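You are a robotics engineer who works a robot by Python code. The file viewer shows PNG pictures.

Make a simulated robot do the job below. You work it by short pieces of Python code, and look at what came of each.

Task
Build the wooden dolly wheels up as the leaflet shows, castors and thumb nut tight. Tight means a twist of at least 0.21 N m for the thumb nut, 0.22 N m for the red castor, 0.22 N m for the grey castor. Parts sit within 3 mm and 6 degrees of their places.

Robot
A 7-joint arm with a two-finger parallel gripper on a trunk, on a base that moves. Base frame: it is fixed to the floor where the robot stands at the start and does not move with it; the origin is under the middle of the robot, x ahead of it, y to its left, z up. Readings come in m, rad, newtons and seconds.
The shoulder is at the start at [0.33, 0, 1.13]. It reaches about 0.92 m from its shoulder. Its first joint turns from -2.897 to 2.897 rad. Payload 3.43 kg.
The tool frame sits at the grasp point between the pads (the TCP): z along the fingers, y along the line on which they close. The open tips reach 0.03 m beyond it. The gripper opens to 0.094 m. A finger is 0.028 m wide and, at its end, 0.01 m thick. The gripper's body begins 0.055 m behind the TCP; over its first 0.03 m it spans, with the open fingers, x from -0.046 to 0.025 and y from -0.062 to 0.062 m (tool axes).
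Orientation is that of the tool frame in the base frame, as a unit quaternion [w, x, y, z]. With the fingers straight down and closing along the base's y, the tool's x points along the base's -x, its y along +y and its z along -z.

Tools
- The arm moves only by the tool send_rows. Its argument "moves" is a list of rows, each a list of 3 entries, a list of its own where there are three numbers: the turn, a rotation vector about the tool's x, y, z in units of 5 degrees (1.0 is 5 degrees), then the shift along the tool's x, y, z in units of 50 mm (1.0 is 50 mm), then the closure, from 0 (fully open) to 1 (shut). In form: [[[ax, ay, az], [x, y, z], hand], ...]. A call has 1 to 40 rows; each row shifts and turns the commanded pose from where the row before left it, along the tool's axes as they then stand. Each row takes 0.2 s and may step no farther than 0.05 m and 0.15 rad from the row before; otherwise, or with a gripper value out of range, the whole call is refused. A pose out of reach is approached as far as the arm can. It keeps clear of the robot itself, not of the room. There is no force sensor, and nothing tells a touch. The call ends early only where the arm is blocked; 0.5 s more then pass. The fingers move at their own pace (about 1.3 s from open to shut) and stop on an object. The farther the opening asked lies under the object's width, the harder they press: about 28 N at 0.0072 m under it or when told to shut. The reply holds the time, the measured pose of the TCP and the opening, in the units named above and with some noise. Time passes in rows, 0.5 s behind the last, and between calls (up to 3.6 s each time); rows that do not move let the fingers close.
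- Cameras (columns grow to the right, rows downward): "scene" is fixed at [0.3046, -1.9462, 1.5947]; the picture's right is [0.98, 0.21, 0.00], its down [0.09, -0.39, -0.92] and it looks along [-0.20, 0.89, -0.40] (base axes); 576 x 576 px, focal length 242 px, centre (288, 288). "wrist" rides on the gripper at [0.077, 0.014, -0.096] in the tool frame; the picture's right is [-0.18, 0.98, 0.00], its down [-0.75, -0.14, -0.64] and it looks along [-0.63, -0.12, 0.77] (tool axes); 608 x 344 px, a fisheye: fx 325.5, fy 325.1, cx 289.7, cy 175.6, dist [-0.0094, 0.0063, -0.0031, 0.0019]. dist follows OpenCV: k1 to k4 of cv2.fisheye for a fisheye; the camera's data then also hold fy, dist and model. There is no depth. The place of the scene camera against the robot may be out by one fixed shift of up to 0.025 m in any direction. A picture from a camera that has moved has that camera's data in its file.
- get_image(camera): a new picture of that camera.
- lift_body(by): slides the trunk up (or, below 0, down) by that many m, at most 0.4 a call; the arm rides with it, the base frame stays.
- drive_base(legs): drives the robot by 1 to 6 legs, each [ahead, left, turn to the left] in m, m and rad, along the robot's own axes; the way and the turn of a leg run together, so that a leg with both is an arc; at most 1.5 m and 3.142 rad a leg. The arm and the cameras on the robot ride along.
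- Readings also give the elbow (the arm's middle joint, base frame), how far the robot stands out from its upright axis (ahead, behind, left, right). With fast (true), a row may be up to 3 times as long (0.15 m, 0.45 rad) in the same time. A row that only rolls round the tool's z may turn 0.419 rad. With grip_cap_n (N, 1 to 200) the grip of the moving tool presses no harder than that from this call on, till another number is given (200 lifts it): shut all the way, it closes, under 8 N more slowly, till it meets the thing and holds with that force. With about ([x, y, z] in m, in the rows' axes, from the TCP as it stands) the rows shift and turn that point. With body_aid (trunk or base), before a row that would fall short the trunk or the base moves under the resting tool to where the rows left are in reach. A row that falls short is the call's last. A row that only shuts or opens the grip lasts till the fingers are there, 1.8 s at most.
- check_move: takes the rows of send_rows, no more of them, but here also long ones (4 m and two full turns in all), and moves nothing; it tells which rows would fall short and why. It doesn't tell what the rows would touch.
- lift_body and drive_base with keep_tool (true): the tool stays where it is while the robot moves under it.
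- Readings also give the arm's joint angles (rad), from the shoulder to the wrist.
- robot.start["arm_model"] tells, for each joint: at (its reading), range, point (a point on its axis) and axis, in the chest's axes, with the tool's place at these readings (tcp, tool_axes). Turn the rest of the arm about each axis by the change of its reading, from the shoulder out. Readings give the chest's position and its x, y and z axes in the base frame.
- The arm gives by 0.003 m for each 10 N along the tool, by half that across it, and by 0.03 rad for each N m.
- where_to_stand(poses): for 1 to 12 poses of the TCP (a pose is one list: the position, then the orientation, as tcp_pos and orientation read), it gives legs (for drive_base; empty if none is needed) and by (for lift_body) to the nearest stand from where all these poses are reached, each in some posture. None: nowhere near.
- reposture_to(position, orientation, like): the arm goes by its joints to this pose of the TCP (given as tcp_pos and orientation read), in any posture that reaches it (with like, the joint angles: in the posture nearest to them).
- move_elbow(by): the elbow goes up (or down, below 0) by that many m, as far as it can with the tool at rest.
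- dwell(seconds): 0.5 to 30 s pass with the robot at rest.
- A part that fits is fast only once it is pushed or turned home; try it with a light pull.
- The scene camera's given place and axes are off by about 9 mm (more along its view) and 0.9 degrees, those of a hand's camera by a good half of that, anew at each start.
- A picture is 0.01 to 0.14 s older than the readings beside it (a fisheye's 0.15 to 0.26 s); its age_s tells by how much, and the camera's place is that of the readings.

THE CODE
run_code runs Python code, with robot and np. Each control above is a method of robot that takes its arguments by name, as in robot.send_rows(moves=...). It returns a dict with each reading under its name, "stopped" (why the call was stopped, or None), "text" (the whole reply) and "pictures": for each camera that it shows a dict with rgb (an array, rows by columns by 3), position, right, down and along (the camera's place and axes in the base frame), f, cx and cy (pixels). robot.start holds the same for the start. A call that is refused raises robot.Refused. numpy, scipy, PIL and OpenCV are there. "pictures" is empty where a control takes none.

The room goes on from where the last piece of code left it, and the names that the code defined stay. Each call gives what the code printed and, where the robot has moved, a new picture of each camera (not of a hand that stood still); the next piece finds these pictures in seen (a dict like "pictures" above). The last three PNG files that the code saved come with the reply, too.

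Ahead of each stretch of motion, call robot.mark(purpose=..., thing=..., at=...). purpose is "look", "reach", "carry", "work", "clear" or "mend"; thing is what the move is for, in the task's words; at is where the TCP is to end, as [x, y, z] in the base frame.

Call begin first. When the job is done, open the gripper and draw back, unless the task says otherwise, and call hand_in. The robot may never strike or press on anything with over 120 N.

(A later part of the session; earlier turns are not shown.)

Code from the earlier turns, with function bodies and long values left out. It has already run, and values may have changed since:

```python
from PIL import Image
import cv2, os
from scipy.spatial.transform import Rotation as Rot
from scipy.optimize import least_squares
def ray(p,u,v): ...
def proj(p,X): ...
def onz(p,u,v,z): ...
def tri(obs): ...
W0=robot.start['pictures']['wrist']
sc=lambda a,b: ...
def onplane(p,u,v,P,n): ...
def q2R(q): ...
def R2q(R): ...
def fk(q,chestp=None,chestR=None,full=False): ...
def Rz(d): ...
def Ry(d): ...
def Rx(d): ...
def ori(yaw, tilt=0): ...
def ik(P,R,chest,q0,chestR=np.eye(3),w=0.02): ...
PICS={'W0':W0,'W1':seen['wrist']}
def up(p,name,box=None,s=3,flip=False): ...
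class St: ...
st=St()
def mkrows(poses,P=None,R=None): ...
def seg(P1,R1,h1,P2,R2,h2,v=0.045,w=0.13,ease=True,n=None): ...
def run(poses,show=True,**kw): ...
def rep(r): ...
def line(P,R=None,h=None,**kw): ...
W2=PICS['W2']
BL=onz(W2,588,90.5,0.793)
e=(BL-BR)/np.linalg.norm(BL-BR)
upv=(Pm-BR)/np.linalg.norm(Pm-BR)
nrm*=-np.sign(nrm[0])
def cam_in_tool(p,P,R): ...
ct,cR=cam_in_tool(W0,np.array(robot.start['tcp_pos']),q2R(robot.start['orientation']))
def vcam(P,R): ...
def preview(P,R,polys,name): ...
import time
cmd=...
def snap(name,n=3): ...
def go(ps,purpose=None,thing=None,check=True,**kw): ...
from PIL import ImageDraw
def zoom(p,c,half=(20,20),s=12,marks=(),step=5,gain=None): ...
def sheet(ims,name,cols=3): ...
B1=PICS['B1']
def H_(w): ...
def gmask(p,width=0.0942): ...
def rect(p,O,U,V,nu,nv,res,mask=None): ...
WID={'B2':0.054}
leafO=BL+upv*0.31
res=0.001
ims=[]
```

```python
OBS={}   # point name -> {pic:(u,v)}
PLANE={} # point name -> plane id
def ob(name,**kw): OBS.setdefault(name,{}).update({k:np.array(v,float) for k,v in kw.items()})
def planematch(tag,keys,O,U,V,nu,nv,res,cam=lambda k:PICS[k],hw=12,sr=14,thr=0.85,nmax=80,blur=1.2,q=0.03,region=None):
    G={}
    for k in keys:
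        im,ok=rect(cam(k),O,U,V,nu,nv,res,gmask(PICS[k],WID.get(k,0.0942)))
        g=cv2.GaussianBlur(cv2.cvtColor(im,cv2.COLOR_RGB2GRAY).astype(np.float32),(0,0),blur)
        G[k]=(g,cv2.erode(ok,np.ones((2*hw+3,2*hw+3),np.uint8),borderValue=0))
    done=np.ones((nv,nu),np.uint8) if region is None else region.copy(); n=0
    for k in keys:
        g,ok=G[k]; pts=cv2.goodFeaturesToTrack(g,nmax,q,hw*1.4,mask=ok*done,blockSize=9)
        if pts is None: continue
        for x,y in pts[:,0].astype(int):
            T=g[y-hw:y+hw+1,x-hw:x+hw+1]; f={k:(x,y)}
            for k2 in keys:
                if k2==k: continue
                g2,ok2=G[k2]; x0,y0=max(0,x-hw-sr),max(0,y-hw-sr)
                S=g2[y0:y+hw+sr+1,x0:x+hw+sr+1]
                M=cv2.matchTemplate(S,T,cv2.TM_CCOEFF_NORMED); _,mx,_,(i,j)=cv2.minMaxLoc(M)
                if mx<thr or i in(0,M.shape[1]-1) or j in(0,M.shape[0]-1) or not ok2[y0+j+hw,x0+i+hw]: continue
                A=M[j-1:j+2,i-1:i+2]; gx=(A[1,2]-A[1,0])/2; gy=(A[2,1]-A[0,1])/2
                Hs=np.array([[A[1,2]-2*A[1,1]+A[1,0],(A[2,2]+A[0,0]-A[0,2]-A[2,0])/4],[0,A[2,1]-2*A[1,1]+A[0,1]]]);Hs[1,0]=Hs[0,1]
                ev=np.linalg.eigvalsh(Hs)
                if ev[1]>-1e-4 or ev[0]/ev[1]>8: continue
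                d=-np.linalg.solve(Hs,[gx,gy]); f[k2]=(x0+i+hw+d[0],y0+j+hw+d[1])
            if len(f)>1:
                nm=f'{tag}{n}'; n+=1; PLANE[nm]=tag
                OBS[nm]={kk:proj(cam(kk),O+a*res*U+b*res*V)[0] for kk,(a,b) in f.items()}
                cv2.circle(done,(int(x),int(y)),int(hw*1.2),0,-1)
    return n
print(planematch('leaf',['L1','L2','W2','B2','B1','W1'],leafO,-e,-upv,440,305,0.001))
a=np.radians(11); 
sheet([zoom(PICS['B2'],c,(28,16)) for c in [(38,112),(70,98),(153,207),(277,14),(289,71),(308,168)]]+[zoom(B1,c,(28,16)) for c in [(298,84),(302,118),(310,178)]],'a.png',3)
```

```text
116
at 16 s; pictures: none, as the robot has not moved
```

View /workdir/runs/start0/a.png

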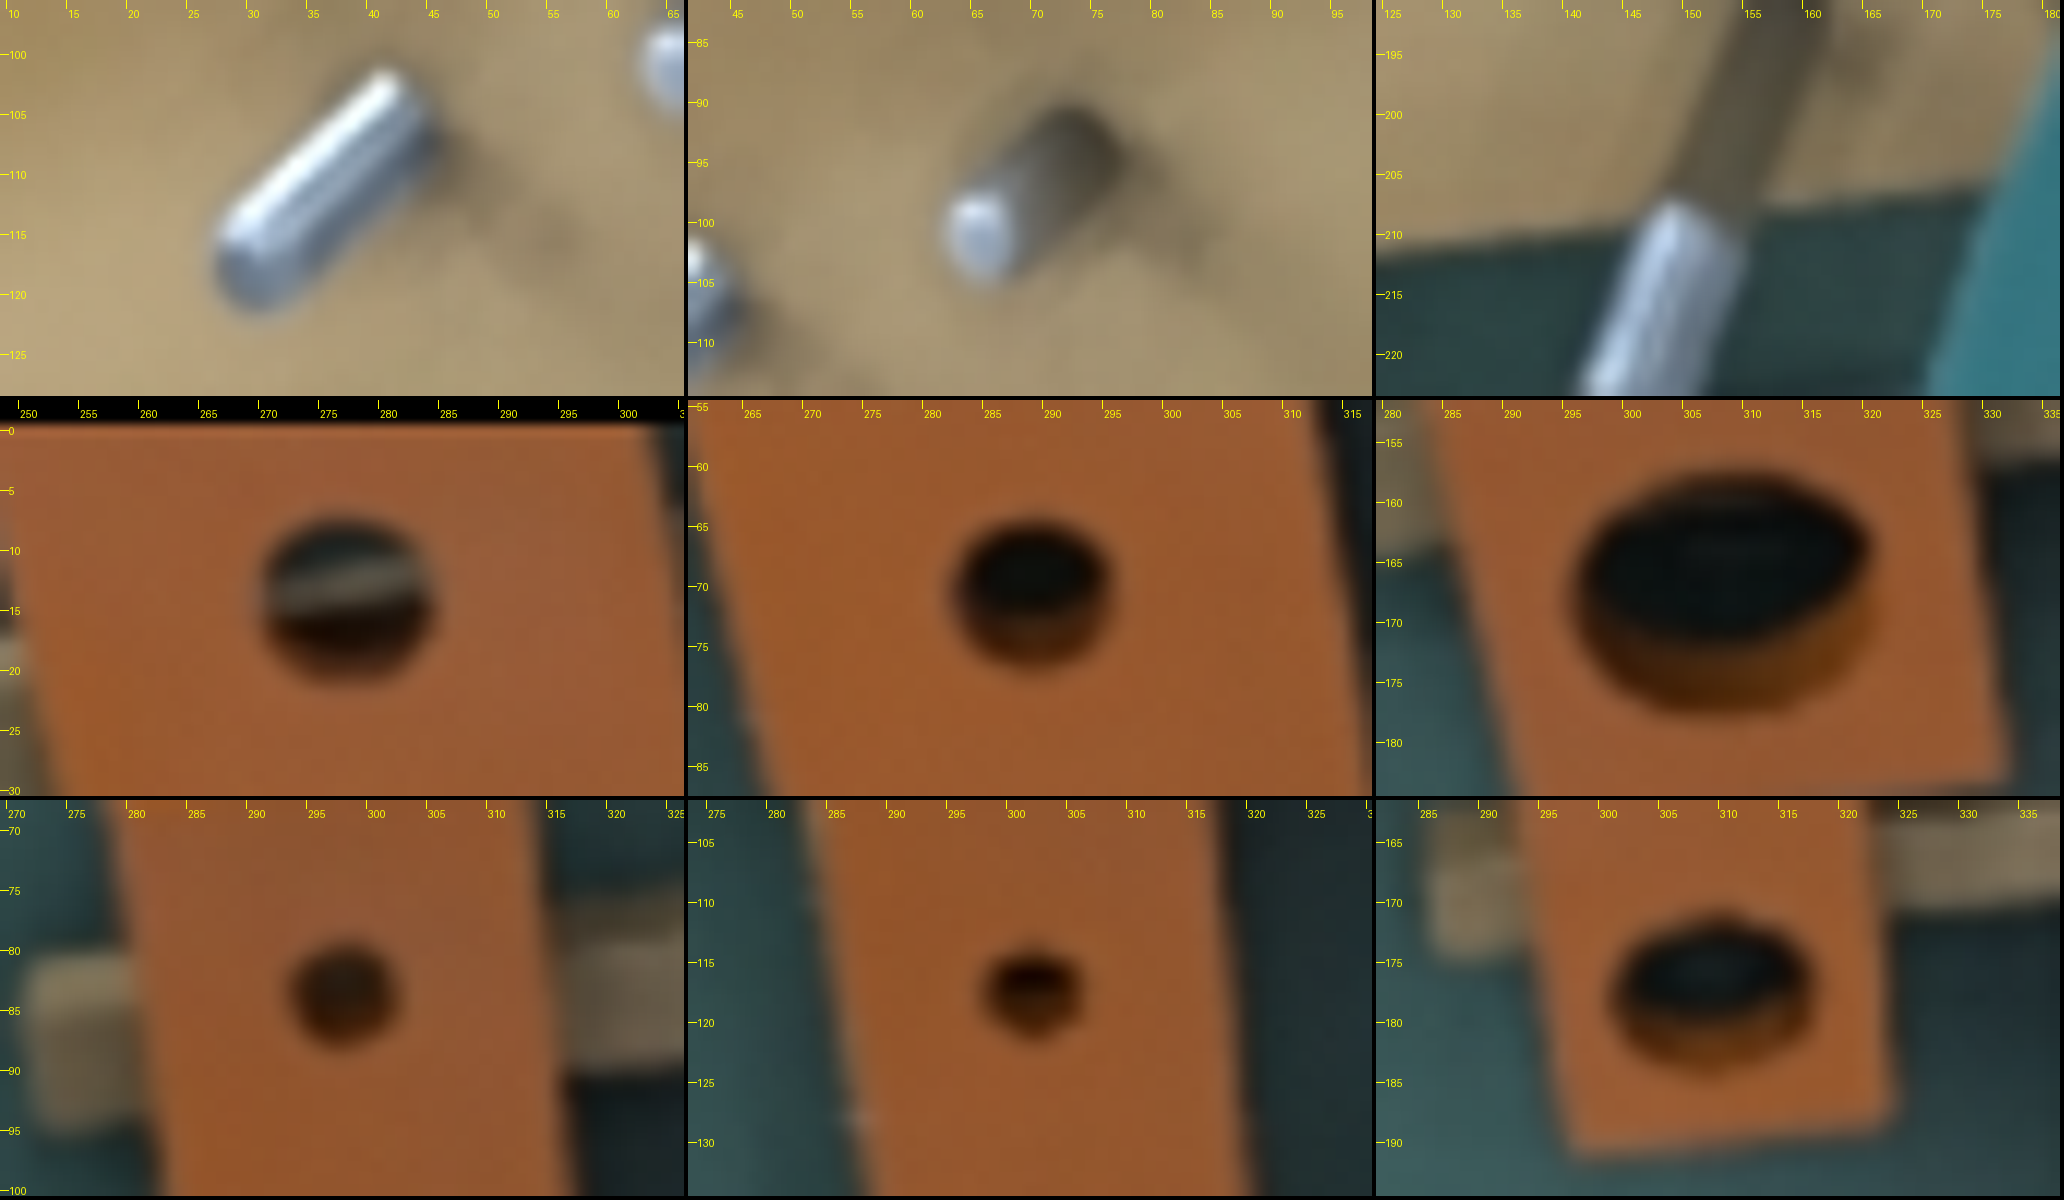

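```python
ob('Ltop',B2=(30.5,117.8),B1=(114.2,133.0),W0=(600.2,181))
ob('Ptop',B2=(65.5,101.3),B1=(146,124)); ob('Pbase',B2=(73.7,94.3),B1=(149.5,119))
ob('h1',B2=(277.5,14.2),B1=(298.1,83.9)); ob('h2',B2=(289.2,70.8),B1=(302.2,117.5)); ob('eye',B2=(308.3,167.7),B1=(309.4,177.8))
ob('FRtop',W2=(401.8,59.5),B1=(23.8,219.7)); ob('FRbase',W2=(388.7,37.7),B1=(34.2,202.7))
ob('NRtop',W1=(486.2,22.2)); ob('NRbase',W1=(467.5,12.7))
W1=PICS['W1']
sheet([zoom(W0,(511,177),(20,14),10),zoom(W1,(299,179),(20,14),10),zoom(W1,(264,187),(20,14),10),zoom(W1,(355,218),(20,14),10,gain=.5),zoom(W1,(262,225),(20,14),10,gain=.5),zoom(W1,(320,229),(20,14),10),
       zoom(W2,(120,10),(20,14),10),zoom(W2,(78,19),(20,14),10),zoom(W2,(192,86),(20,14),10,gain=.5),zoom(W2,(70,77),(20,14),10,gain=.5),zoom(W2,(147,98),(20,14),10),zoom(W2,(96,123),(20,14),10),
       zoom(PICS['B2'],(148,222),(20,14),10),zoom(PICS['B2'],(158,194),(20,14),10),zoom(W2,(595,64),(20,14),10),zoom(W1,(600,66),(20,14),10)],'a.png',4)
```

```text
at 16 s; pictures: a.png
```

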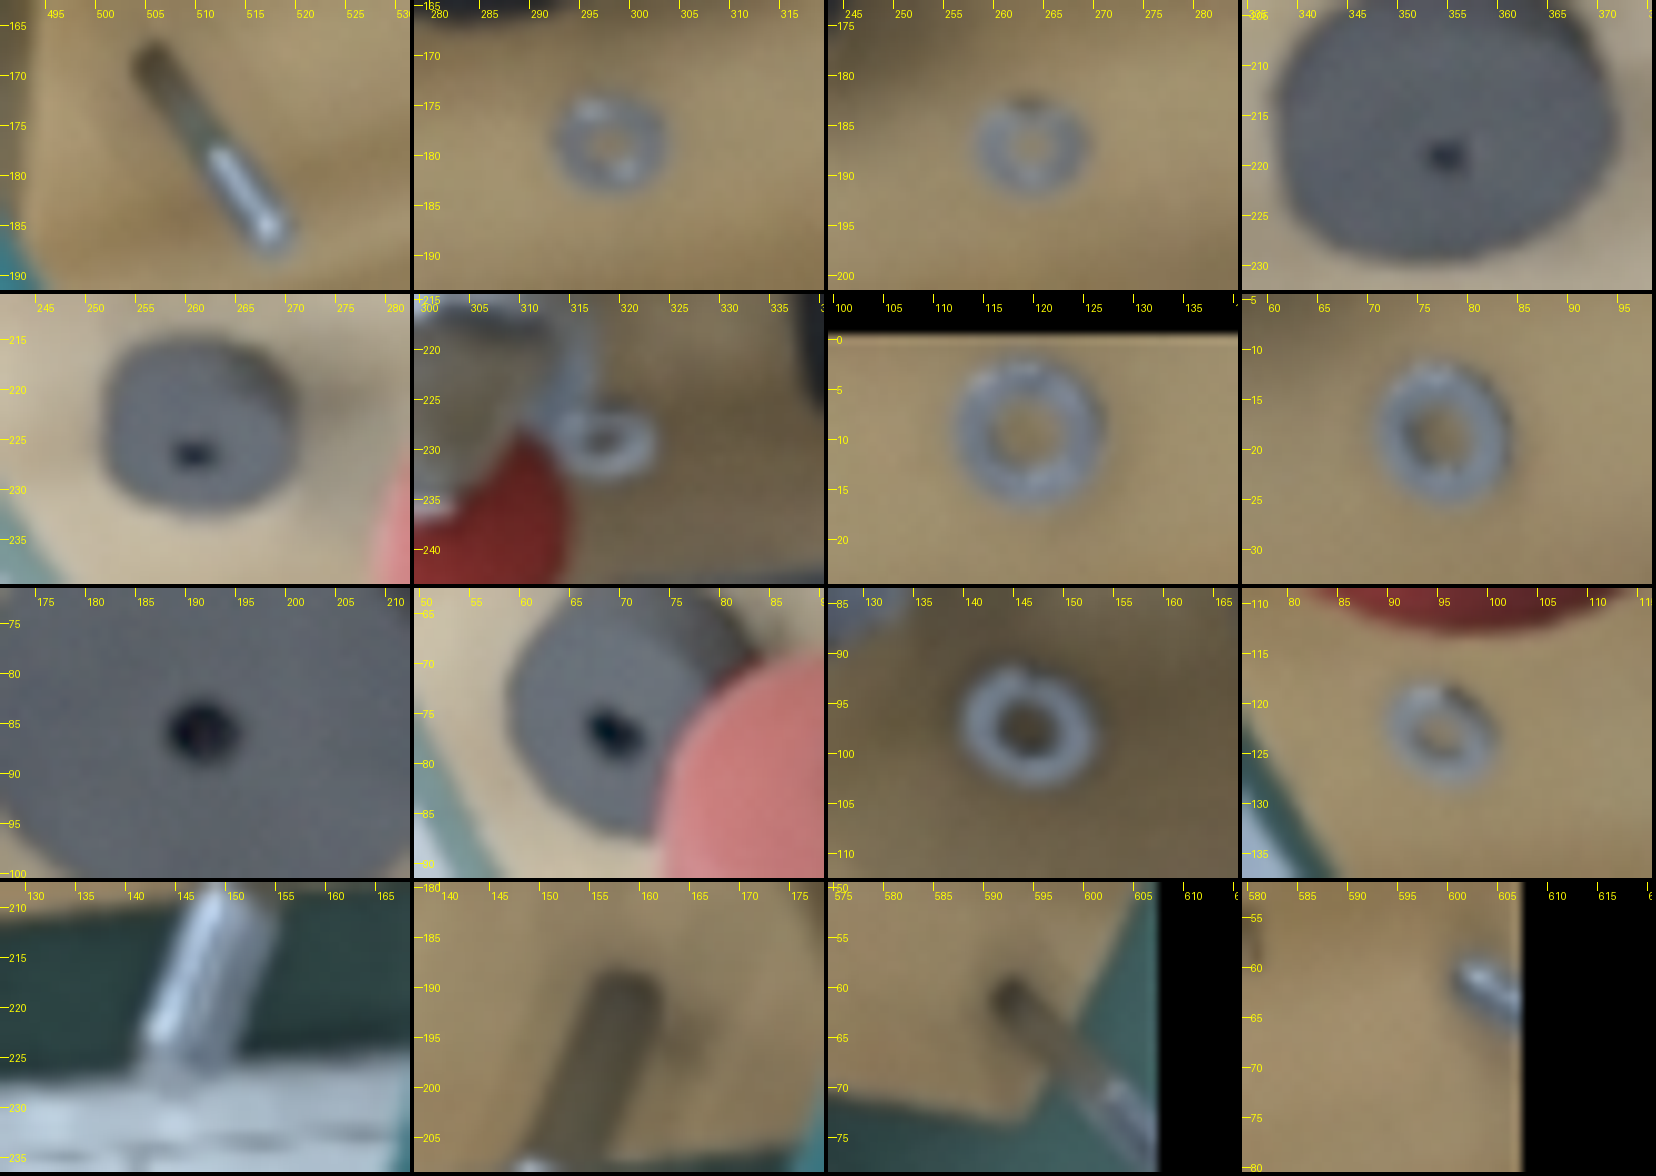

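```python
from scipy.sparse import lil_matrix
ob('NRtop',W0=(517.3,186)); ob('NRbase',W0=(504.7,168.8))
ob('w2',W1=(298.5,178.9),W2=(119.5,9.6)); ob('w3',W1=(263.8,187.2),W2=(77.5,19.0)); ob('w4',W1=(318.7,229.3),W2=(146.4,97.5))
ob('d4',W1=(354.9,219.0),W2=(191.8,86)); ob('nut',W1=(261,226.6),W2=(69.3,77))
ob('FLbase',B2=(158.8,190.8),W2=(592.7,61)); ob('FLtop',B2=(145.3,226))
for n in ('w2','w3','w4'): PLANE[n]='wash'
for n in ('Pbase','FRbase','NRbase','FLbase'): PLANE[n]='deck'
for n in ('h1','h2','eye'): PLANE[n]='tow'
CAL={'m':np.zeros(9),'d':{},'X':{}}
def corr(p,m,d=None):
    C=np.stack([p['right'],p['down'],p['along']],1); U,_,Vt=np.linalg.svd(C); C=U@Vt
    Rt=C@cR.T; pos=p['position']+Rt@m[:3]; C2=Rt@Rot.from_rotvec(m[3:6]).as_matrix()@cR
    if d is not None:
        Rd=Rot.from_rotvec(d[3:]).as_matrix(); tcp=p['position']-Rt@ct0; pos=tcp+Rd@(pos-tcp)+d[:3]; C2=Rd@C2
    return dict(p,position=pos,right=C2[:,0],down=C2[:,1],along=C2[:,2],f=p['f']*(1+m[6]),fy=p['fy']*(1+m[6]),cx=p['cx']+m[7],cy=p['cy']+m[8])
ct0=np.array([0.077,0.014,-0.096])
U_,_,Vt_=np.linalg.svd(cR); cR=U_@Vt_
def cam(k,own=True): return corr(PICS[k],CAL['m'],CAL['d'].get(k) if own else None)
def BA(sp=0.0006,sr=0.0015,verbose=True,sm=(0.004,0.008,0.0005,0.4),extra=None):
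    names=[n for n in OBS if len(OBS[n])>1]; keys=sorted({k for n in names for k in OBS[n]})
    X0=np.array([CAL['X'][n] if n in CAL['X'] else tri([(cam(k),*uv) for k,uv in OBS[n].items()])[0] for n in names])
    idx={k:[i for i,n in enumerate(names) if k in OBS[n]] for k in keys}
    uv={k:np.array([OBS[names[i]][k] for i in idx[k]]) for k in keys}
    grp={}
    for i,n in enumerate(names):
        if n in PLANE: grp.setdefault(PLANE[n].rstrip('_'),[]).append(i)
    nk=len(keys); o=9+6*nk
    x0=np.r_[CAL['m'],np.concatenate([CAL['d'].get(k,np.zeros(6)) for k in keys]),X0.ravel()]
    smv=np.r_[[sm[0]]*3,[sm[1]]*3,sm[2],sm[3],sm[3]]
    def f(x,parts=False):
        X=x[o:].reshape(-1,3); out=[]
        for j,k in enumerate(keys):
            rr=((proj(corr(PICS[k],x[:9],x[9+6*j:15+6*j]),X[idx[k]])-uv[k])/0.35)
            if parts: out.append(rr*0.35); continue
            nn=np.linalg.norm(rr,axis=1,keepdims=True)+1e-9; out.append((rr*np.sqrt(4*np.log1p(nn**2/4))/nn).ravel())
        if parts: return out
        out.append(x[:9]/smv)
        for j,k in enumerate(keys):
            s=3 if k=='W0' else 1
            out.append(x[9+6*j:15+6*j]/np.r_[[sp*s]*3,[sr*s]*3])
        for g,ii in grp.items():
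            Y=X[ii]-X[ii].mean(0)
            if g.startswith('leaf'):
                c=np.linalg.lstsq(np.c_[Y@e,Y@upv],Y@nrm,rcond=None)[0]; out.append((Y@nrm-np.c_[Y@e,Y@upv]@c)/0.0003)
            else: out.append(Y[:,2]/0.0004)
        if extra: out.append(extra(x[:9],dict(zip(names,X))))
        return np.concatenate(out)
    s=least_squares(f,x0,x_scale=np.r_[smv,[0.001]*(len(x0)-9)],max_nfev=15,method='trf')
    x=s.x; CAL['m']=x[:9]; CAL['d']={k:x[9+6*j:15+6*j] for j,k in enumerate(keys)}; CAL['X']=dict(zip(names,x[o:].reshape(-1,3)))
    cov=np.linalg.inv(s.jac.T@s.jac); sd=np.sqrt(np.diag(cov)); CAL['sd']=dict(zip(names,sd[o:].reshape(-1,3)))
    if verbose:
        print('mount mm',(x[:3]*1e3).round(2),'+-',(sd[:3]*1e3).round(2),'deg',np.degrees(x[3:6]).round(3),'+-',np.degrees(sd[3:6]).round(3),x[6:9],'cost',round(s.cost,1))
        for k,rr in zip(keys,f(x,True)): print(k,len(rr),'med',np.median(np.linalg.norm(rr,axis=1)).round(2),'max',np.abs(rr).max().round(2),(CAL['d'][k][:3]*1e3).round(2),np.degrees(CAL['d'][k][3:]).round(2))
def show(*ns):
    for n in ns or [n for n in CAL['X'] if not n[-1].isdigit() or len(n)<4]:
        if n in CAL['X']: print(n,CAL['X'][n],(CAL['sd'][n]*1e3).round(1))
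t0=time.time(); BA(); show(); print(time.time()-t0)
```

```text
mount mm [ 5.15 -0.74 -6.85] +- [1.35 2.95 1.4 ] deg [-0.437 -0.086 -0.614] +- [0.084 0.18  0.086] [ 0.0001 -0.0792 -0.0024] cost 31.4
B1 35 med 0.07 max 0.67 [ 1.44 -0.82  0.52] [-0.02 -0.12 -0.03]
B2 25 med 0.05 max 0.24 [-0.85  0.86 -0.35] [0.06 0.05 0.03]
L1 65 med 0.04 max 0.18 [ 0.03 -0.27  0.15] [-0.01 -0.   -0.01]
L2 32 med 0.05 max 0.15 [-0.36  0.97 -0.18] [0.02 0.02 0.05]
W0 3 med 0.12 max 0.24 [-0.11  0.78  0.07] [0.03 0.03 0.07]
W1 56 med 0.1 max 0.38 [-0.08  0.21 -0.43] [-0.03  0.03  0.03]
W2 71 med 0.07 max 0.28 [-0.17 -1.04  0.29] [-0.02  0.01 -0.03]
Ltop [0.7503 0.2513 0.8434] [2.1 2.9 1.7]
Ptop [0.7421 0.2905 0.8367] [2.2 3.  2.1]
Pbase [0.7426 0.2906 0.8246] [2.  2.9 1.6]
h1 [0.6937 0.4524 0.822 ] [2.  2.8 2.8]
h2 [0.7329 0.4606 0.822 ] [2.2 2.8 2.9]
eye [0.8161 0.4784 0.822 ] [2.7 2.9 2.9]
FRtop [0.9065 0.0321 0.8658] [2.2 2.9 1.6]
FRbase [0.9061 0.0315 0.8249] [2.3 2.9 1.6]
NRtop [ 0.6901 -0.0113  0.8653] [1.9 3.2 2.1]
NRbase [ 0.6901 -0.0117  0.8246] [1.9 3.  1.6]
w2 [ 0.9036 -0.2347  0.8107] [2.7 3.2 2. ]
w3 [ 0.9103 -0.2861  0.8106] [2.8 3.3 2.1]
w4 [ 1.0167 -0.2193  0.8107] [3.3 3.2 2.1]
d4 [ 0.9892 -0.16    0.8233] [3.1 3.  2.4]
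nut [ 0.9727 -0.3042  0.8287] [3.1 3.5 2.3]
FLbase [0.8436 0.3455 0.8245] [2.1 2.9 1.5]
22.510106325149536
at 16 s; pictures: none, as the robot has not moved
```

```python
def toolcam(): 
    return corr(dict(W0,position=ct0.copy(),right=cR[:,0],down=cR[:,1],along=cR[:,2]),CAL['m'])
tc=toolcam()
def fing(w,s):
    y=s*w/2
    return [proj(tc,np.array([[.014,y,-.03],[.014,y,.03],[-.014,y,.03],[-.014,y,-.03]])),proj(tc,np.array([[.014,y,.03],[.014,y+s*.01,.03]]))]
sheet([zoom(PICS['L2'],(185,170),(40,50),8,fing(.0942,-1),gain=.7),zoom(PICS['L2'],(420,135),(40,50),8,fing(.0942,1),gain=.7),zoom(PICS['B2'],(225,165),(40,50),8,fing(.054,-1),gain=.7),zoom(PICS['B2'],(375,140),(40,50),8,fing(.054,1),gain=.7)],'a.png',2)
```

```text
at 16 s; pictures: a.png
```

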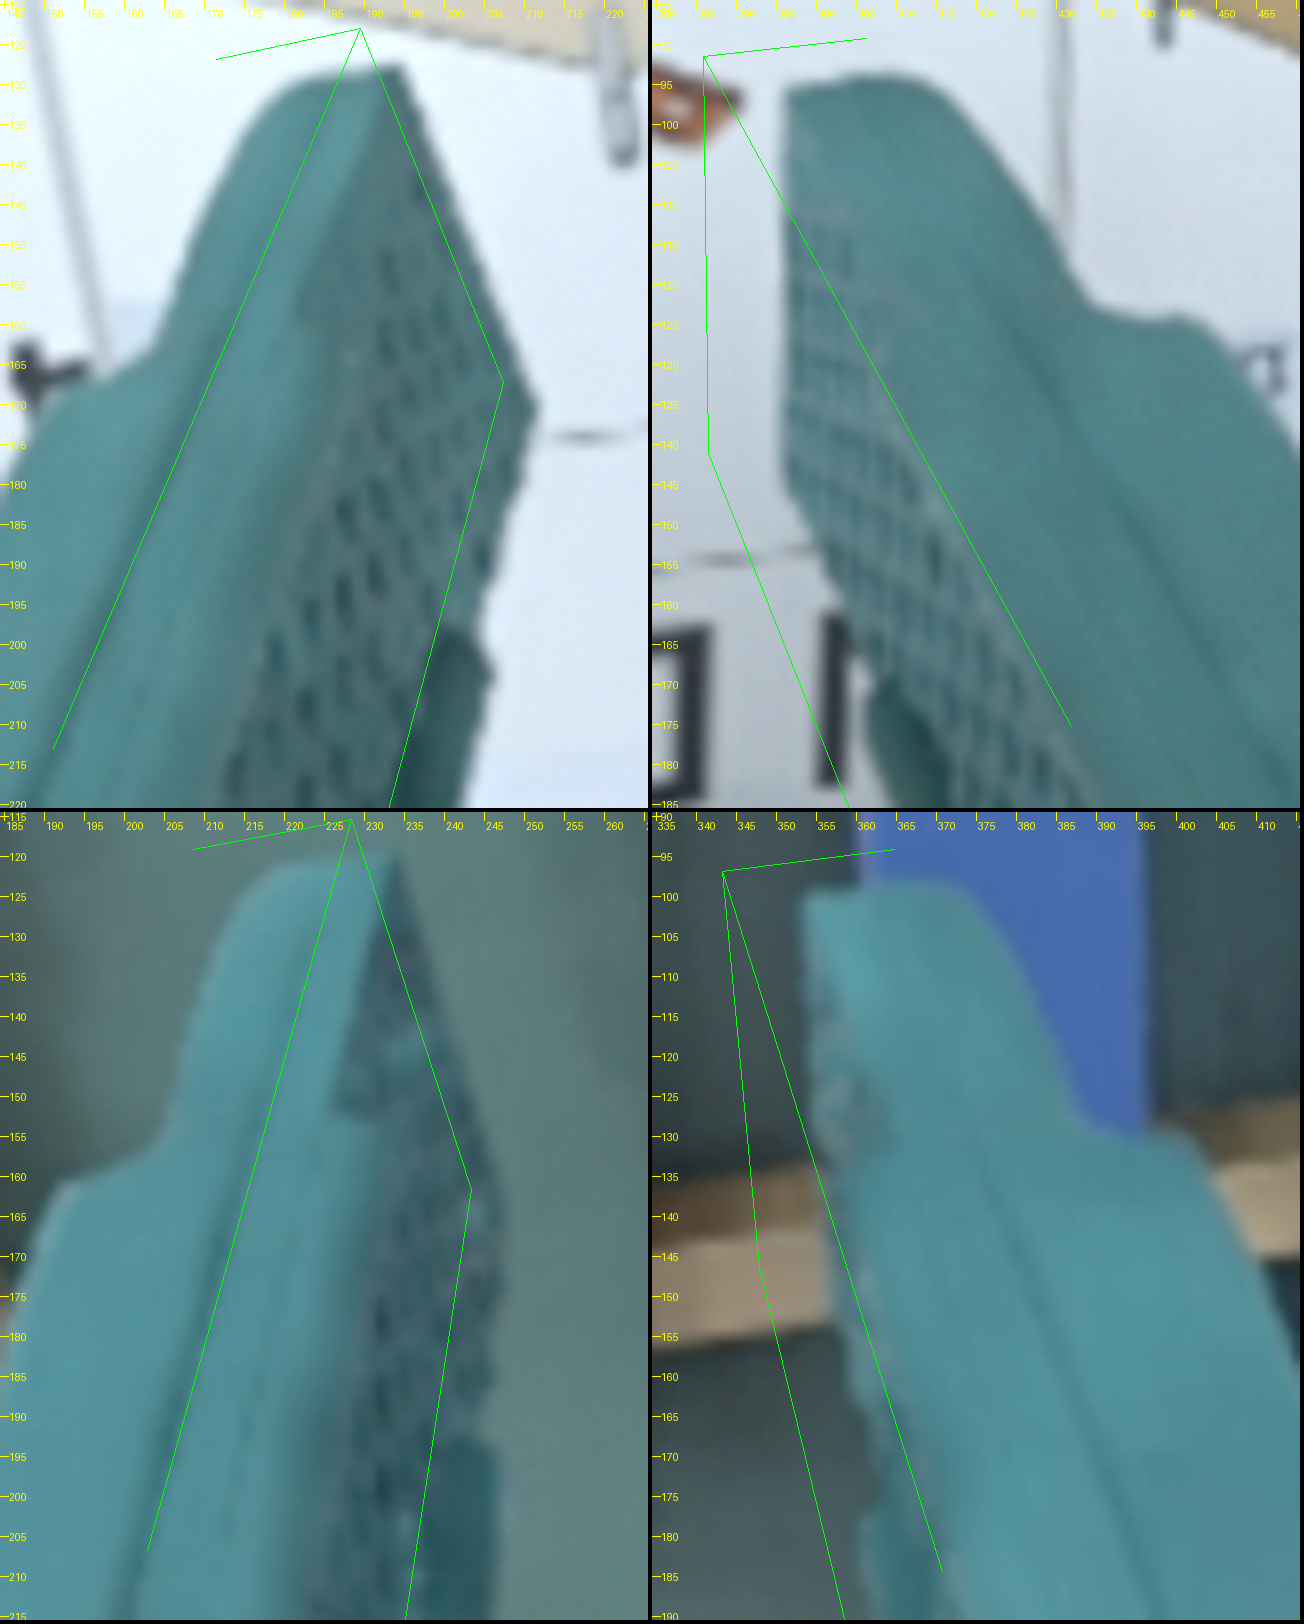

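```python
FT=[(0.0942,-1,1,(194.5,127.3)),(0.0942,-1,-1,(212,170.5)),(0.0942,1,1,(394.2,95.7)),(0.0942,1,-1,(394.3,145)),(0.054,-1,1,(234.2,119.8)),(0.054,1,1,(353.2,99.5))]
TC0=dict(W0,position=ct0.copy(),right=cR[:,0],down=cR[:,1],along=cR[:,2])
FP=np.array([0.0137,0.0,0.03,0.0]); FS=np.array([0.001,0.0005,0.0006,0.0003])
def fextra(m,X,ret=False):
    tc=corr(TC0,m)
    def g(z):
        a,gp,zt,x0=FP+z*FS
        P=np.array([[x0+sx*a,sy*(w/2+gp),zt] for w,sy,sx,_ in FT])
        return np.r_[((proj(tc,P)-np.array([f[3] for f in FT]))/0.5).ravel(),z]
    r0=g(np.zeros(4)); J=np.stack([g(np.eye(4)[i])-r0 for i in range(4)],1); z=-np.linalg.lstsq(J,r0,rcond=None)[0]
    if ret: return FP+z*FS,g(z)
    return r0+J@z
# thin the leaflet points for speed
lf=[n for n in OBS if n.startswith('leaf')]
for i,n in enumerate(lf):
    if len(OBS[n])==2 and i%2: del OBS[n]
BA(extra=fextra,sp=0.0007); show(); print(fextra(CAL['m'],None,True))
```

```text
mount mm [ 6.73 -3.85 -6.19] +- [0.57 0.26 0.98] deg [-0.457  0.038 -0.579] +- [0.087 0.153 0.078] [ 0.0002 -0.1157 -0.0037] cost 35.0
B1 22 med 0.09 max 0.58 [ 1.74 -0.62  0.64] [-0.02 -0.11  0.01]
B2 16 med 0.09 max 0.23 [-0.63  1.04 -0.44] [0.06 0.05 0.06]
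L1 42 med 0.05 max 0.17 [-0.29 -0.27  0.06] [-0.    0.02 -0.01]
L2 17 med 0.06 max 0.15 [-0.91  0.85  0.03] [0.02 0.02 0.04]
W0 3 med 0.12 max 0.23 [0.03 0.84 0.12] [0.04 0.01 0.01]
W1 40 med 0.11 max 0.3 [ 0.29 -0.11 -0.42] [-0.05  0.01 -0.02]
W2 47 med 0.08 max 0.31 [-0.21 -0.99  0.13] [-0.01  0.02 -0.03]
Ltop [0.7493 0.248  0.8423] [1.1 0.9 1.3]
Ptop [0.7411 0.2872 0.8356] [1.3 1.2 1.8]
Pbase [0.7416 0.2871 0.8232] [1.  0.7 1.1]
h1 [0.6926 0.4491 0.821 ] [1.1 0.6 2.5]
h2 [0.7318 0.4574 0.821 ] [1.4 0.6 2.6]
eye [0.8149 0.4751 0.821 ] [2.2 0.7 2.6]
FRtop [0.9056 0.0287 0.8643] [1.2 0.6 1.1]
FRbase [0.9051 0.028  0.8236] [1.2 0.6 1.1]
NRtop [ 0.6888 -0.0145  0.8641] [1.1 1.2 1.7]
NRbase [ 0.6887 -0.0148  0.8233] [1.  0.8 1.1]
w2 [ 0.903  -0.2387  0.808 ] [1.6 0.8 1.9]
w3 [ 0.9097 -0.2902  0.8079] [1.7 0.9 1.9]
w4 [ 1.0164 -0.2232  0.808 ] [2.2 0.8 1.9]
d4 [ 0.9889 -0.1637  0.8206] [2.2 0.7 2.3]
nut [ 0.9724 -0.3085  0.8259] [2.1 1.2 2.2]
FLbase [0.8427 0.3422 0.8231] [1.1 0.6 1. ]
(array([ 0.014 ,  0.0008,  0.0297, -0.0001]), array([ 0.3384, -0.8775,  0.5046,  0.8158,  0.9496, -0.4834,  0.3023, -1.0923, -0.6605, -0.9386, -1.4714,  2.2768,  0.2701,  1.5824, -0.4883,
       -0.2683]))
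at 16 s; pictures: none, as the robot has not moved
```

```python
def tcp_of(k,own=True):
    p=cam(k,own); tc=toolcam(); Ct=np.stack([tc['right'],tc['down'],tc['along']],1); C=np.stack([p['right'],p['down'],p['along']],1)
    R=C@Ct.T; return p['position']-R@tc['position'],R
for k in ['W2','L1','L2']: PICS[k]['cmd']=cmd[k]
RD={'W2':[0.881, -0.0788, 1.0219],'L1':[0.9419, 0.1414, 0.9672],'L2':[0.9745, 0.1952, 1.0605]}
for k in ['W2','L1','L2','B1','B2']:
    P,R=tcp_of(k); P0,R0=tcp_of(k,False); Pc,Rc=PICS[k]['cmd']; rd=np.array(RD.get(k) or PICS[k]['read']['tcp_pos'])
    print(k,'BA',((P-Pc)*1e3).round(1),'pic',((P0-Pc)*1e3).round(1),'read',((rd-Pc)*1e3).round(1),Rot.from_matrix(R@Rc.T).as_rotvec(degrees=True).round(2),Rot.from_matrix(R0@Rc.T).as_rotvec(degrees=True).round(2))
def circ(c,r,n=40): t=np.linspace(0,2*np.pi,n); return np.array(c)+r*np.stack([np.cos(t),np.sin(t),0*t],1)
X=CAL['X']; p=cam('B2')
sheet([zoom(p,(277,16),(20,16),12,[proj(p,circ(X['h1'],.0045))]),zoom(p,(289,71),(20,16),12,[proj(p,circ(X['h2'],.0045)),proj(p,circ(X['h2']-[0,0,.008],.0045))],gain=.6),zoom(p,(308,168),(20,16),12,[proj(p,circ(X['eye'],.010)),proj(p,circ(X['eye']-[0,0,.008],.010))],gain=.6),
 zoom(p,(38,112),(20,16),12,[proj(p,circ(X['Ltop'],.004)),proj(p,circ(np.r_[X['Ltop'][:2],.8232],.004))]),zoom(p,(68,98),(20,16),12,[proj(p,circ(X['Ptop'],.004)),proj(p,circ(X['Pbase'],.004))]),zoom(cam('W2'),(395,49),(20,16),12,[proj(cam('W2'),circ(X[n],.004)) for n in('FRtop','FRbase')])],'a.png',3)
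```

```text
W2 BA [2.1 1.1 2. ] pic [2.3 2.1 1.9] read [1.  1.2 1.9] [0.12 0.31 0.08] [0.13 0.29 0.11]
L1 BA [2.9 1.6 2.8] pic [3.2 1.9 2.7] read [1.9 1.4 2.2] [-0.18 -0.04 -0.12] [-0.17 -0.06 -0.11]
L2 BA [1.4 1.6 1.6] pic [2.3 0.8 1.6] read [-0.5  0.2  0.5] [-0.09 -0.15  0.01] [-0.11 -0.17 -0.02]
B1 BA [ 4.  -0.6  1.7] pic [2.3 0.1 1.1] read [0.7 0.1 1.1] [-0.15 -0.26 -0.02] [-0.13 -0.15 -0.02]
B2 BA [-0.1  1.2  0.6] pic [0.6 0.1 1.1] read [-0.9  0.8  1.8] [-0.16 -0.15 -0.1 ] [-0.22 -0.19 -0.16]
at 16 s; pictures: a.png
```

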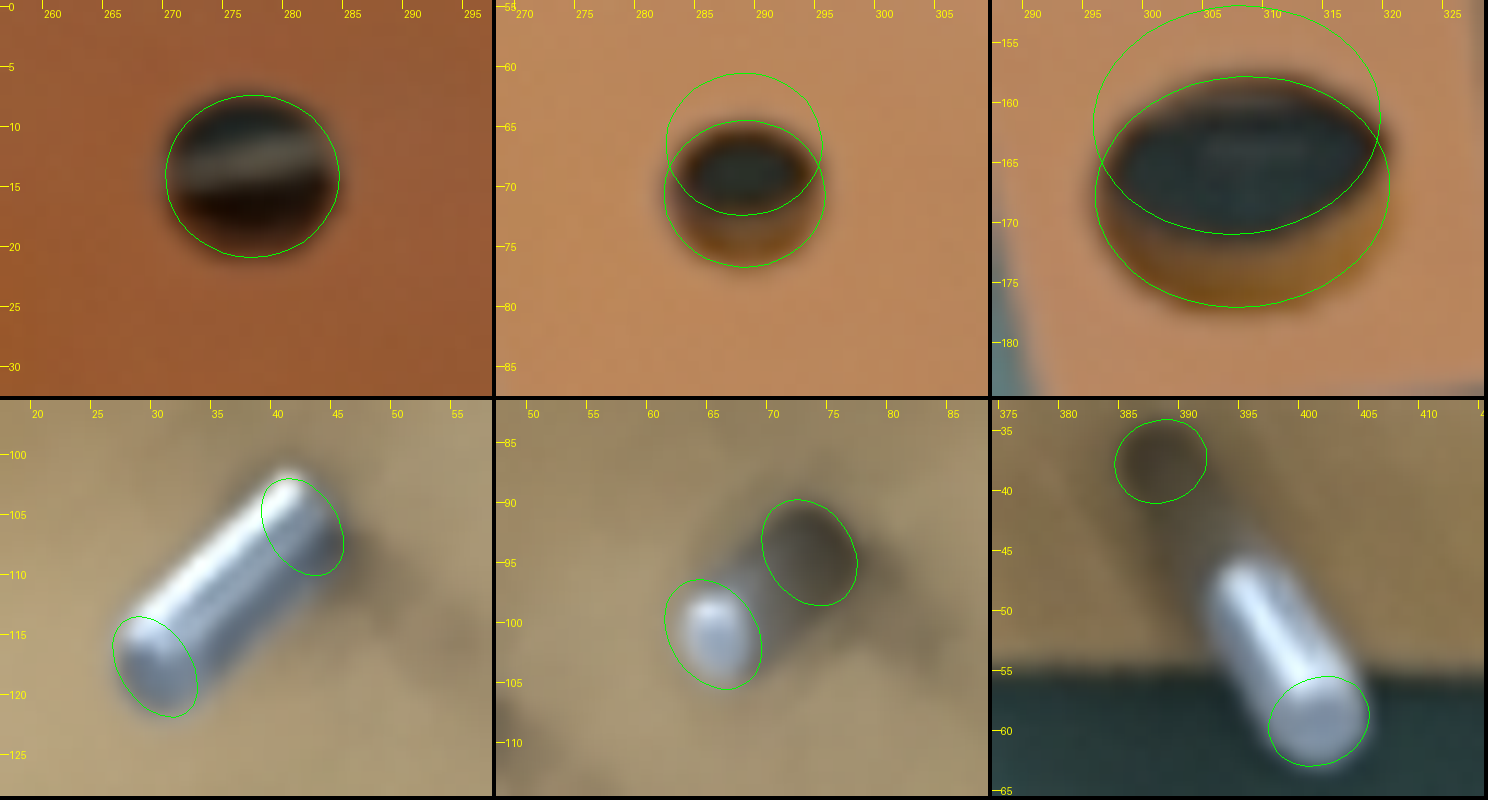

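```python
def bias(k):
    P,R=tcp_of(k); Pc,Rc=PICS[k]['cmd']; return P-Pc
def hold(h,n=1): return [(st.P.copy(),st.R.copy(),h)]*n
u=(X['eye']-X['h1']); u[2]=0; u/=np.linalg.norm(u); yaw=np.degrees(np.arctan2(u[1],u[0])); print(yaw)
G=X['h1']+0.047*u; G[2]=0.8128+0.03
Gc=G-bias('B2')
ps=line(Gc,ori(yaw+0.1),v=0.03)
r=go(ps+[(Gc,ori(yaw+0.1),1.0)],'reach','orange tow bar',grip_cap_n=35)
up(snap('B3'),'a.png',s=3); WID['B3']=r['grip_width']
```

```text
12.014909873169206
t 17.9 tcp [0.7385, 0.4571, 0.8448] err mm [-0.2 -0.6  2.6] deg [-0.09 -0.24 -0.05] grip 0.0337 q [-1.962, 1.393, 2.166, 1.677, -1.293, -1.011, -0.061] elbow [0.4622, 0.4447, 1.2312] chest [0.5711, 0.1006, 1.3178]
at 18 s; pictures: scene, wrist, a.png
```

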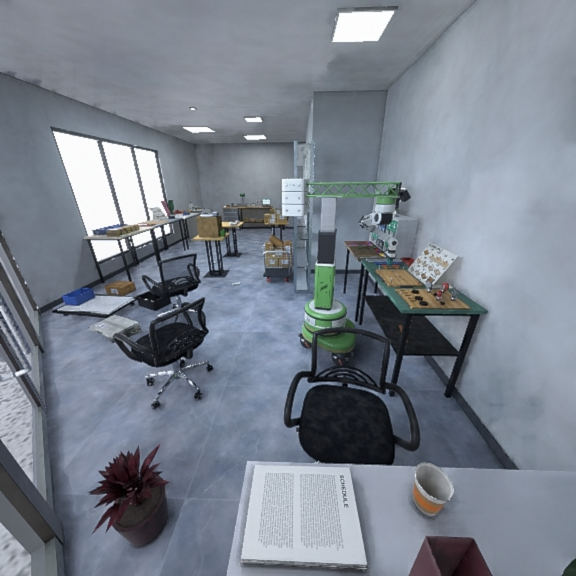

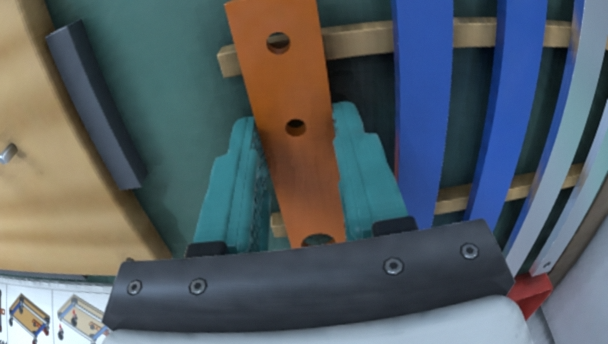

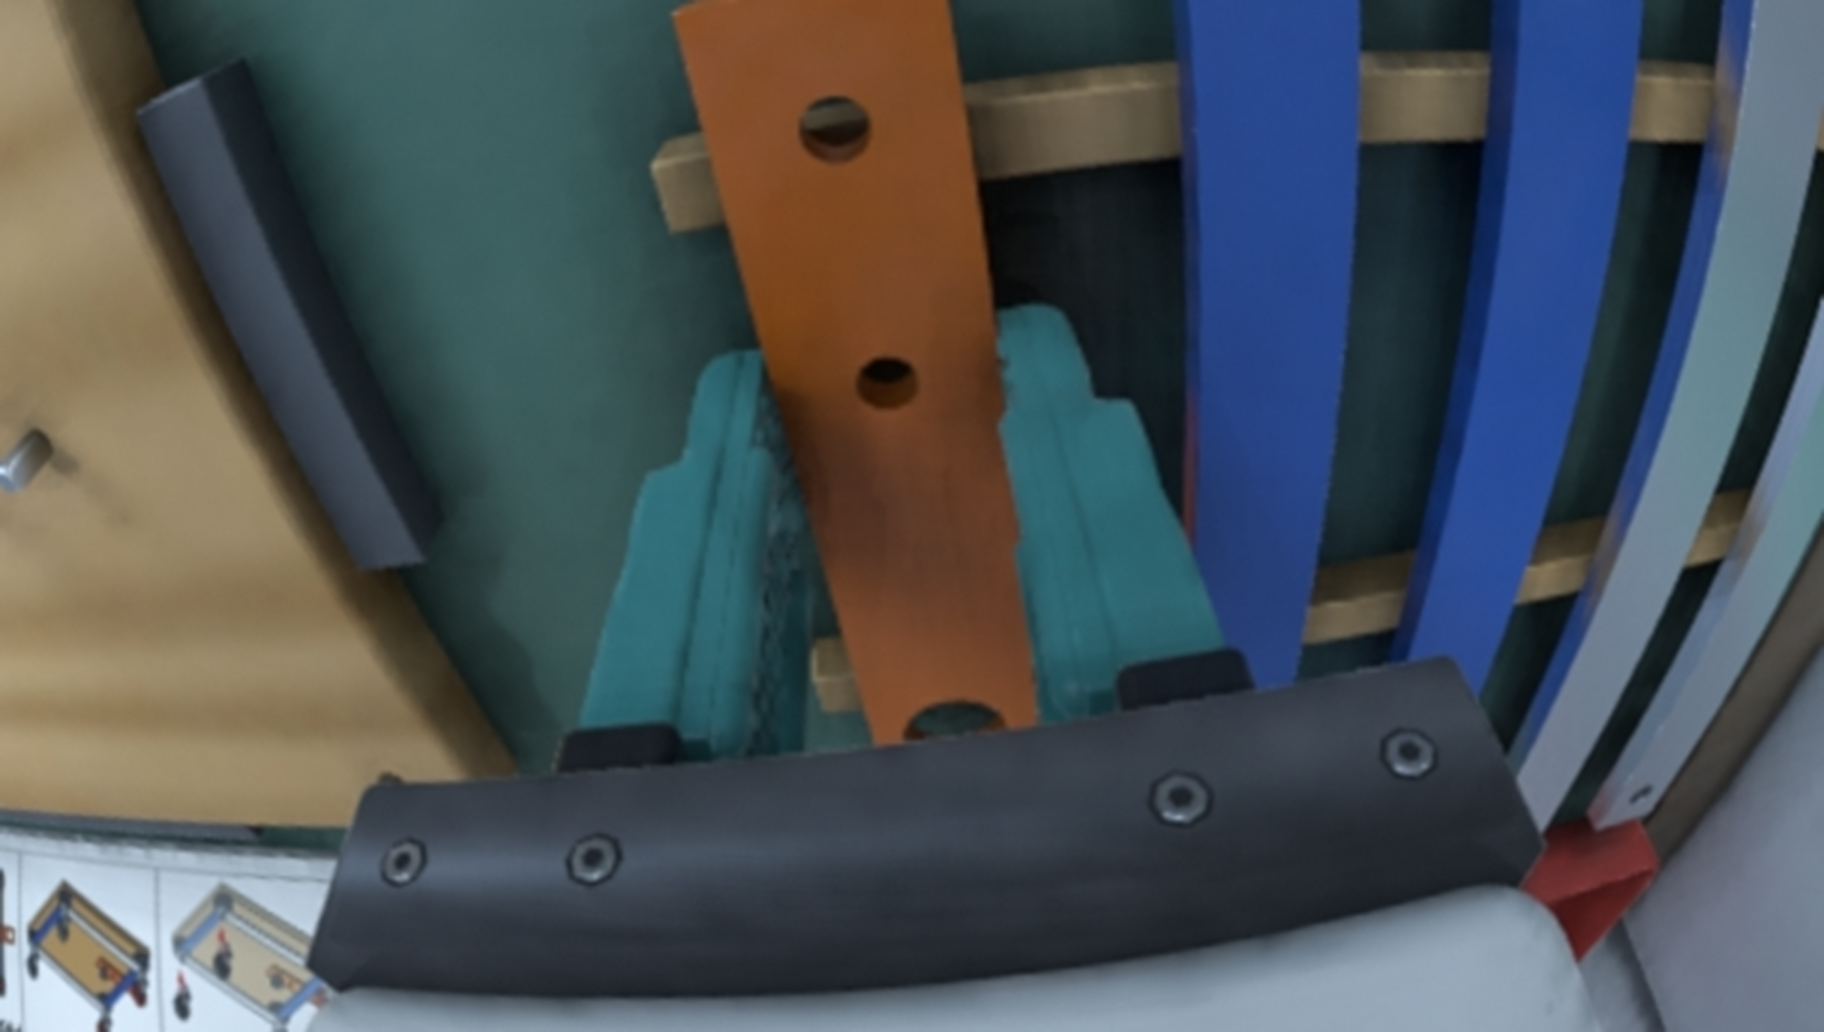

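```python
from scipy.ndimage import map_coordinates,gaussian_filter1d
def samp(p,Xs):
    uv=proj(p,Xs.reshape(-1,3)); a=p['rgb'].astype(float)
    return np.stack([map_coordinates(a[...,c],[uv[:,1],uv[:,0]],order=3,mode='nearest') for c in range(3)],-1).reshape(*Xs.shape[:-1],3)
def fitcirc(p,c,r,win=0.0015,ang=(0,360),fixr=False,it=2,n=48,sign=0,ret=False):
    c=np.array(c,float); t=np.radians(np.linspace(ang[0],ang[1],n,endpoint=False)); D=np.stack([np.cos(t),np.sin(t),0*t],1)
    for _ in range(it):
        rr=np.linspace(max(r-win,1e-4),r+win,41); S=samp(p,c+rr[None,:,None]*D[:,None,:])
        g=np.gradient(gaussian_filter1d(S,1.5,axis=1),axis=1)
        g=np.linalg.norm(g,axis=2) if sign==0 else np.maximum(sign*g.sum(2),0)
        j=g[:,1:-1].argmax(1)+1; i=np.arange(n); den=g[i,j-1]-2*g[i,j]+g[i,j+1]
        dj=np.clip(np.where(den<0,(g[i,j-1]-g[i,j+1])/(2*np.minimum(den,-1e-9)),0),-1,1)
        E=c+(rr[j]+dj*(rr[1]-rr[0]))[:,None]*D; w=np.minimum(g[i,j]/np.median(g[i,j]),1)*((j>1)&(j<39))
        s=least_squares(lambda x:w*(np.linalg.norm(E[:,:2]-x[:2],axis=1)-(r if fixr else x[2]))*1e3,np.r_[c[:2],r],loss='cauchy',f_scale=0.15)
        c[:2]=s.x[:2]; r=r if fixr else s.x[2]
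    return (c,r,float(np.median(np.abs(s.fun))))
def tcam(k): return dict(toolcam(),rgb=PICS[k]['rgb'])
def inhand(k,uv,zt,r,**kw):
    p=tcam(k); return fitcirc(p,onz(p,*uv,zt),r,**kw)
for zt in (0.020,0.0215,0.023):
    a1=inhand('B3',(278,42.5),zt,.0046); a2=inhand('B3',(295.3,127.3),zt,.0046); print(zt,a1,a2,np.linalg.norm(a1[0]-a2[0]))
for k in ('B1','B2'):
    a1=fitcirc(cam(k),X['h1'],.0046); a2=fitcirc(cam(k),X['h2'],.0046); print(k,a1,a2,np.linalg.norm(a1[0]-a2[0]))
```

```text
0.02 (array([0.049 , 0.0004, 0.02  ]), np.float64(0.004584277649571703), 0.04117789683695719) (array([0.0099, 0.0005, 0.02  ]), np.float64(0.004455302254387934), 0.06854928845215881) 0.0391082013054986
0.0215 (array([0.0486, 0.0003, 0.0215]), np.float64(0.004640652990299739), 0.04139617593356312) (array([0.009 , 0.0003, 0.0215]), np.float64(0.004509841403210009), 0.06950144210761593) 0.03958824572173958
0.023 (array([0.0481, 0.0001, 0.023 ]), np.float64(0.0046970363626885605), 0.0415998767578688) (array([0.0081, 0.0002, 0.023 ]), np.float64(0.0045643783675568175), 0.07046575212737344) 0.040068292860110606
B1 (array([0.6926, 0.4493, 0.821 ]), np.float64(0.004550758730250475), 0.10930579892340281) (array([0.7319, 0.4577, 0.821 ]), np.float64(0.004236593640075414), 0.14746724961646865) 0.040212918365840275
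B2 (array([0.6927, 0.449 , 0.821 ]), np.float64(0.004556676791525087), 0.07116048176415095) (array([0.7319, 0.4575, 0.821 ]), np.float64(0.004455082241381629), 0.059175525816326804) 0.04008528172122483
at 18 s; pictures: none, as the robot has not moved
```

```python
from scipy.spatial.transform import Slerp
def path(wps,v=0.045,w=0.14,blend=0.04,P0=None,R0=None,h0=None,vend=0.4,vstart=0.4):
    """wps: list of (P,R or None,h or None); rounded corners, eased ends"""
    Ps=[st.P if P0 is None else P0]; Rs=[st.R if R0 is None else R0]; hs=[st.h if h0 is None else h0]
    for P,R,h in wps: Ps.append(np.array(P,float)); Rs.append(Rs[-1] if R is None else R); hs.append(hs[-1] if h is None else h)
    m=len(wps); rv=[Rot.from_matrix(Rs[i+1]@Rs[i].T).as_rotvec() for i in range(m)]
    L=np.array([max(np.linalg.norm(Ps[i+1]-Ps[i]),np.linalg.norm(rv[i])*v/w,1e-6) for i in range(m)]); cs=np.r_[0,np.cumsum(L)]
    s=np.linspace(0,cs[-1],600); F=np.zeros((m,600))
    def ramp(x,b): return np.where(x<-b,0,np.where(x>b,x,(x+b)**2/(4*max(b,1e-9))))
    b=[0]+[min(blend,L[i]*0.5,L[i+1]*0.5) for i in range(m-1)]+[0]
    for i in range(m): F[i]=(ramp(s-cs[i],b[i])-ramp(s-cs[i+1],b[i+1]))/L[i]
    def at(f):
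        P=Ps[0]+sum(f[i]*(Ps[i+1]-Ps[i]) for i in range(m)); R=Rs[0]
        for i in range(m): R=Rot.from_rotvec(rv[i]*f[i]).as_matrix()@R
        return P,R
    A=[at(F[:,j]) for j in range(600)]
    d=np.r_[0,np.cumsum([max(np.linalg.norm(A[j+1][0]-A[j][0])/v,np.arccos(np.clip((np.trace(A[j+1][1]@A[j][1].T)-1)/2,-1,1))/w) for j in range(599)])]
    k=d[-1]; n=1
    while True:
        wt=np.ones(n)
        if n>=2: wt[0]=vstart if n>2 else 1; wt[-1]=vend
        if n>=5: wt[1]=min(1,vstart*2); wt[-2]=min(1,vend*2)
        if wt.sum()>=k: break
        n+=1
    out=[]
    for t in np.cumsum(wt)/wt.sum()*k:
        ss=np.interp(t,d,s); f=np.array([np.interp(ss,s,F[i]) for i in range(m)]); P,R=at(f)
        out.append((P,R,hs[min(m,max(1,np.searchsorted(cs,ss-1e-9)))]))
    out[-1]=(Ps[-1],Rs[-1],hs[-1])
    return out
DY=11.22; ex=Rz(DY)@[1,0,0]; ey=Rz(DY)@[0,1,0]
Rtow=ori(DY+90); h1t=np.array([0.0482,0.0002,0.0227])
T=X['Ltop']-Rtow@h1t; T[2]=0.8423+0.007+0.0307
b0=np.array([0.001,0.001,0.0015])
ps=path([(st.P+[0,0,0.055],None,None),(T+0.025*ex-b0,Rtow,None)])
print(len(ps))
r=go(ps,'carry','orange tow bar')
up(snap('B4'),'a.png',s=3); WID['B4']=r['grip_width']
```

```text
14
t 21.1 tcp [0.7635, 0.2998, 0.8807] err mm [-0.1  0.6  2.2] deg [ 0.    0.   -0.02] grip 0.0337 q [-2.019, 1.148, 2.023, 2.138, -0.97, -1.456, -2.019] elbow [0.4576, 0.4145, 1.146] chest [0.5721, 0.1014, 1.3115]
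at 21 s; pictures: scene, wrist, a.png
```

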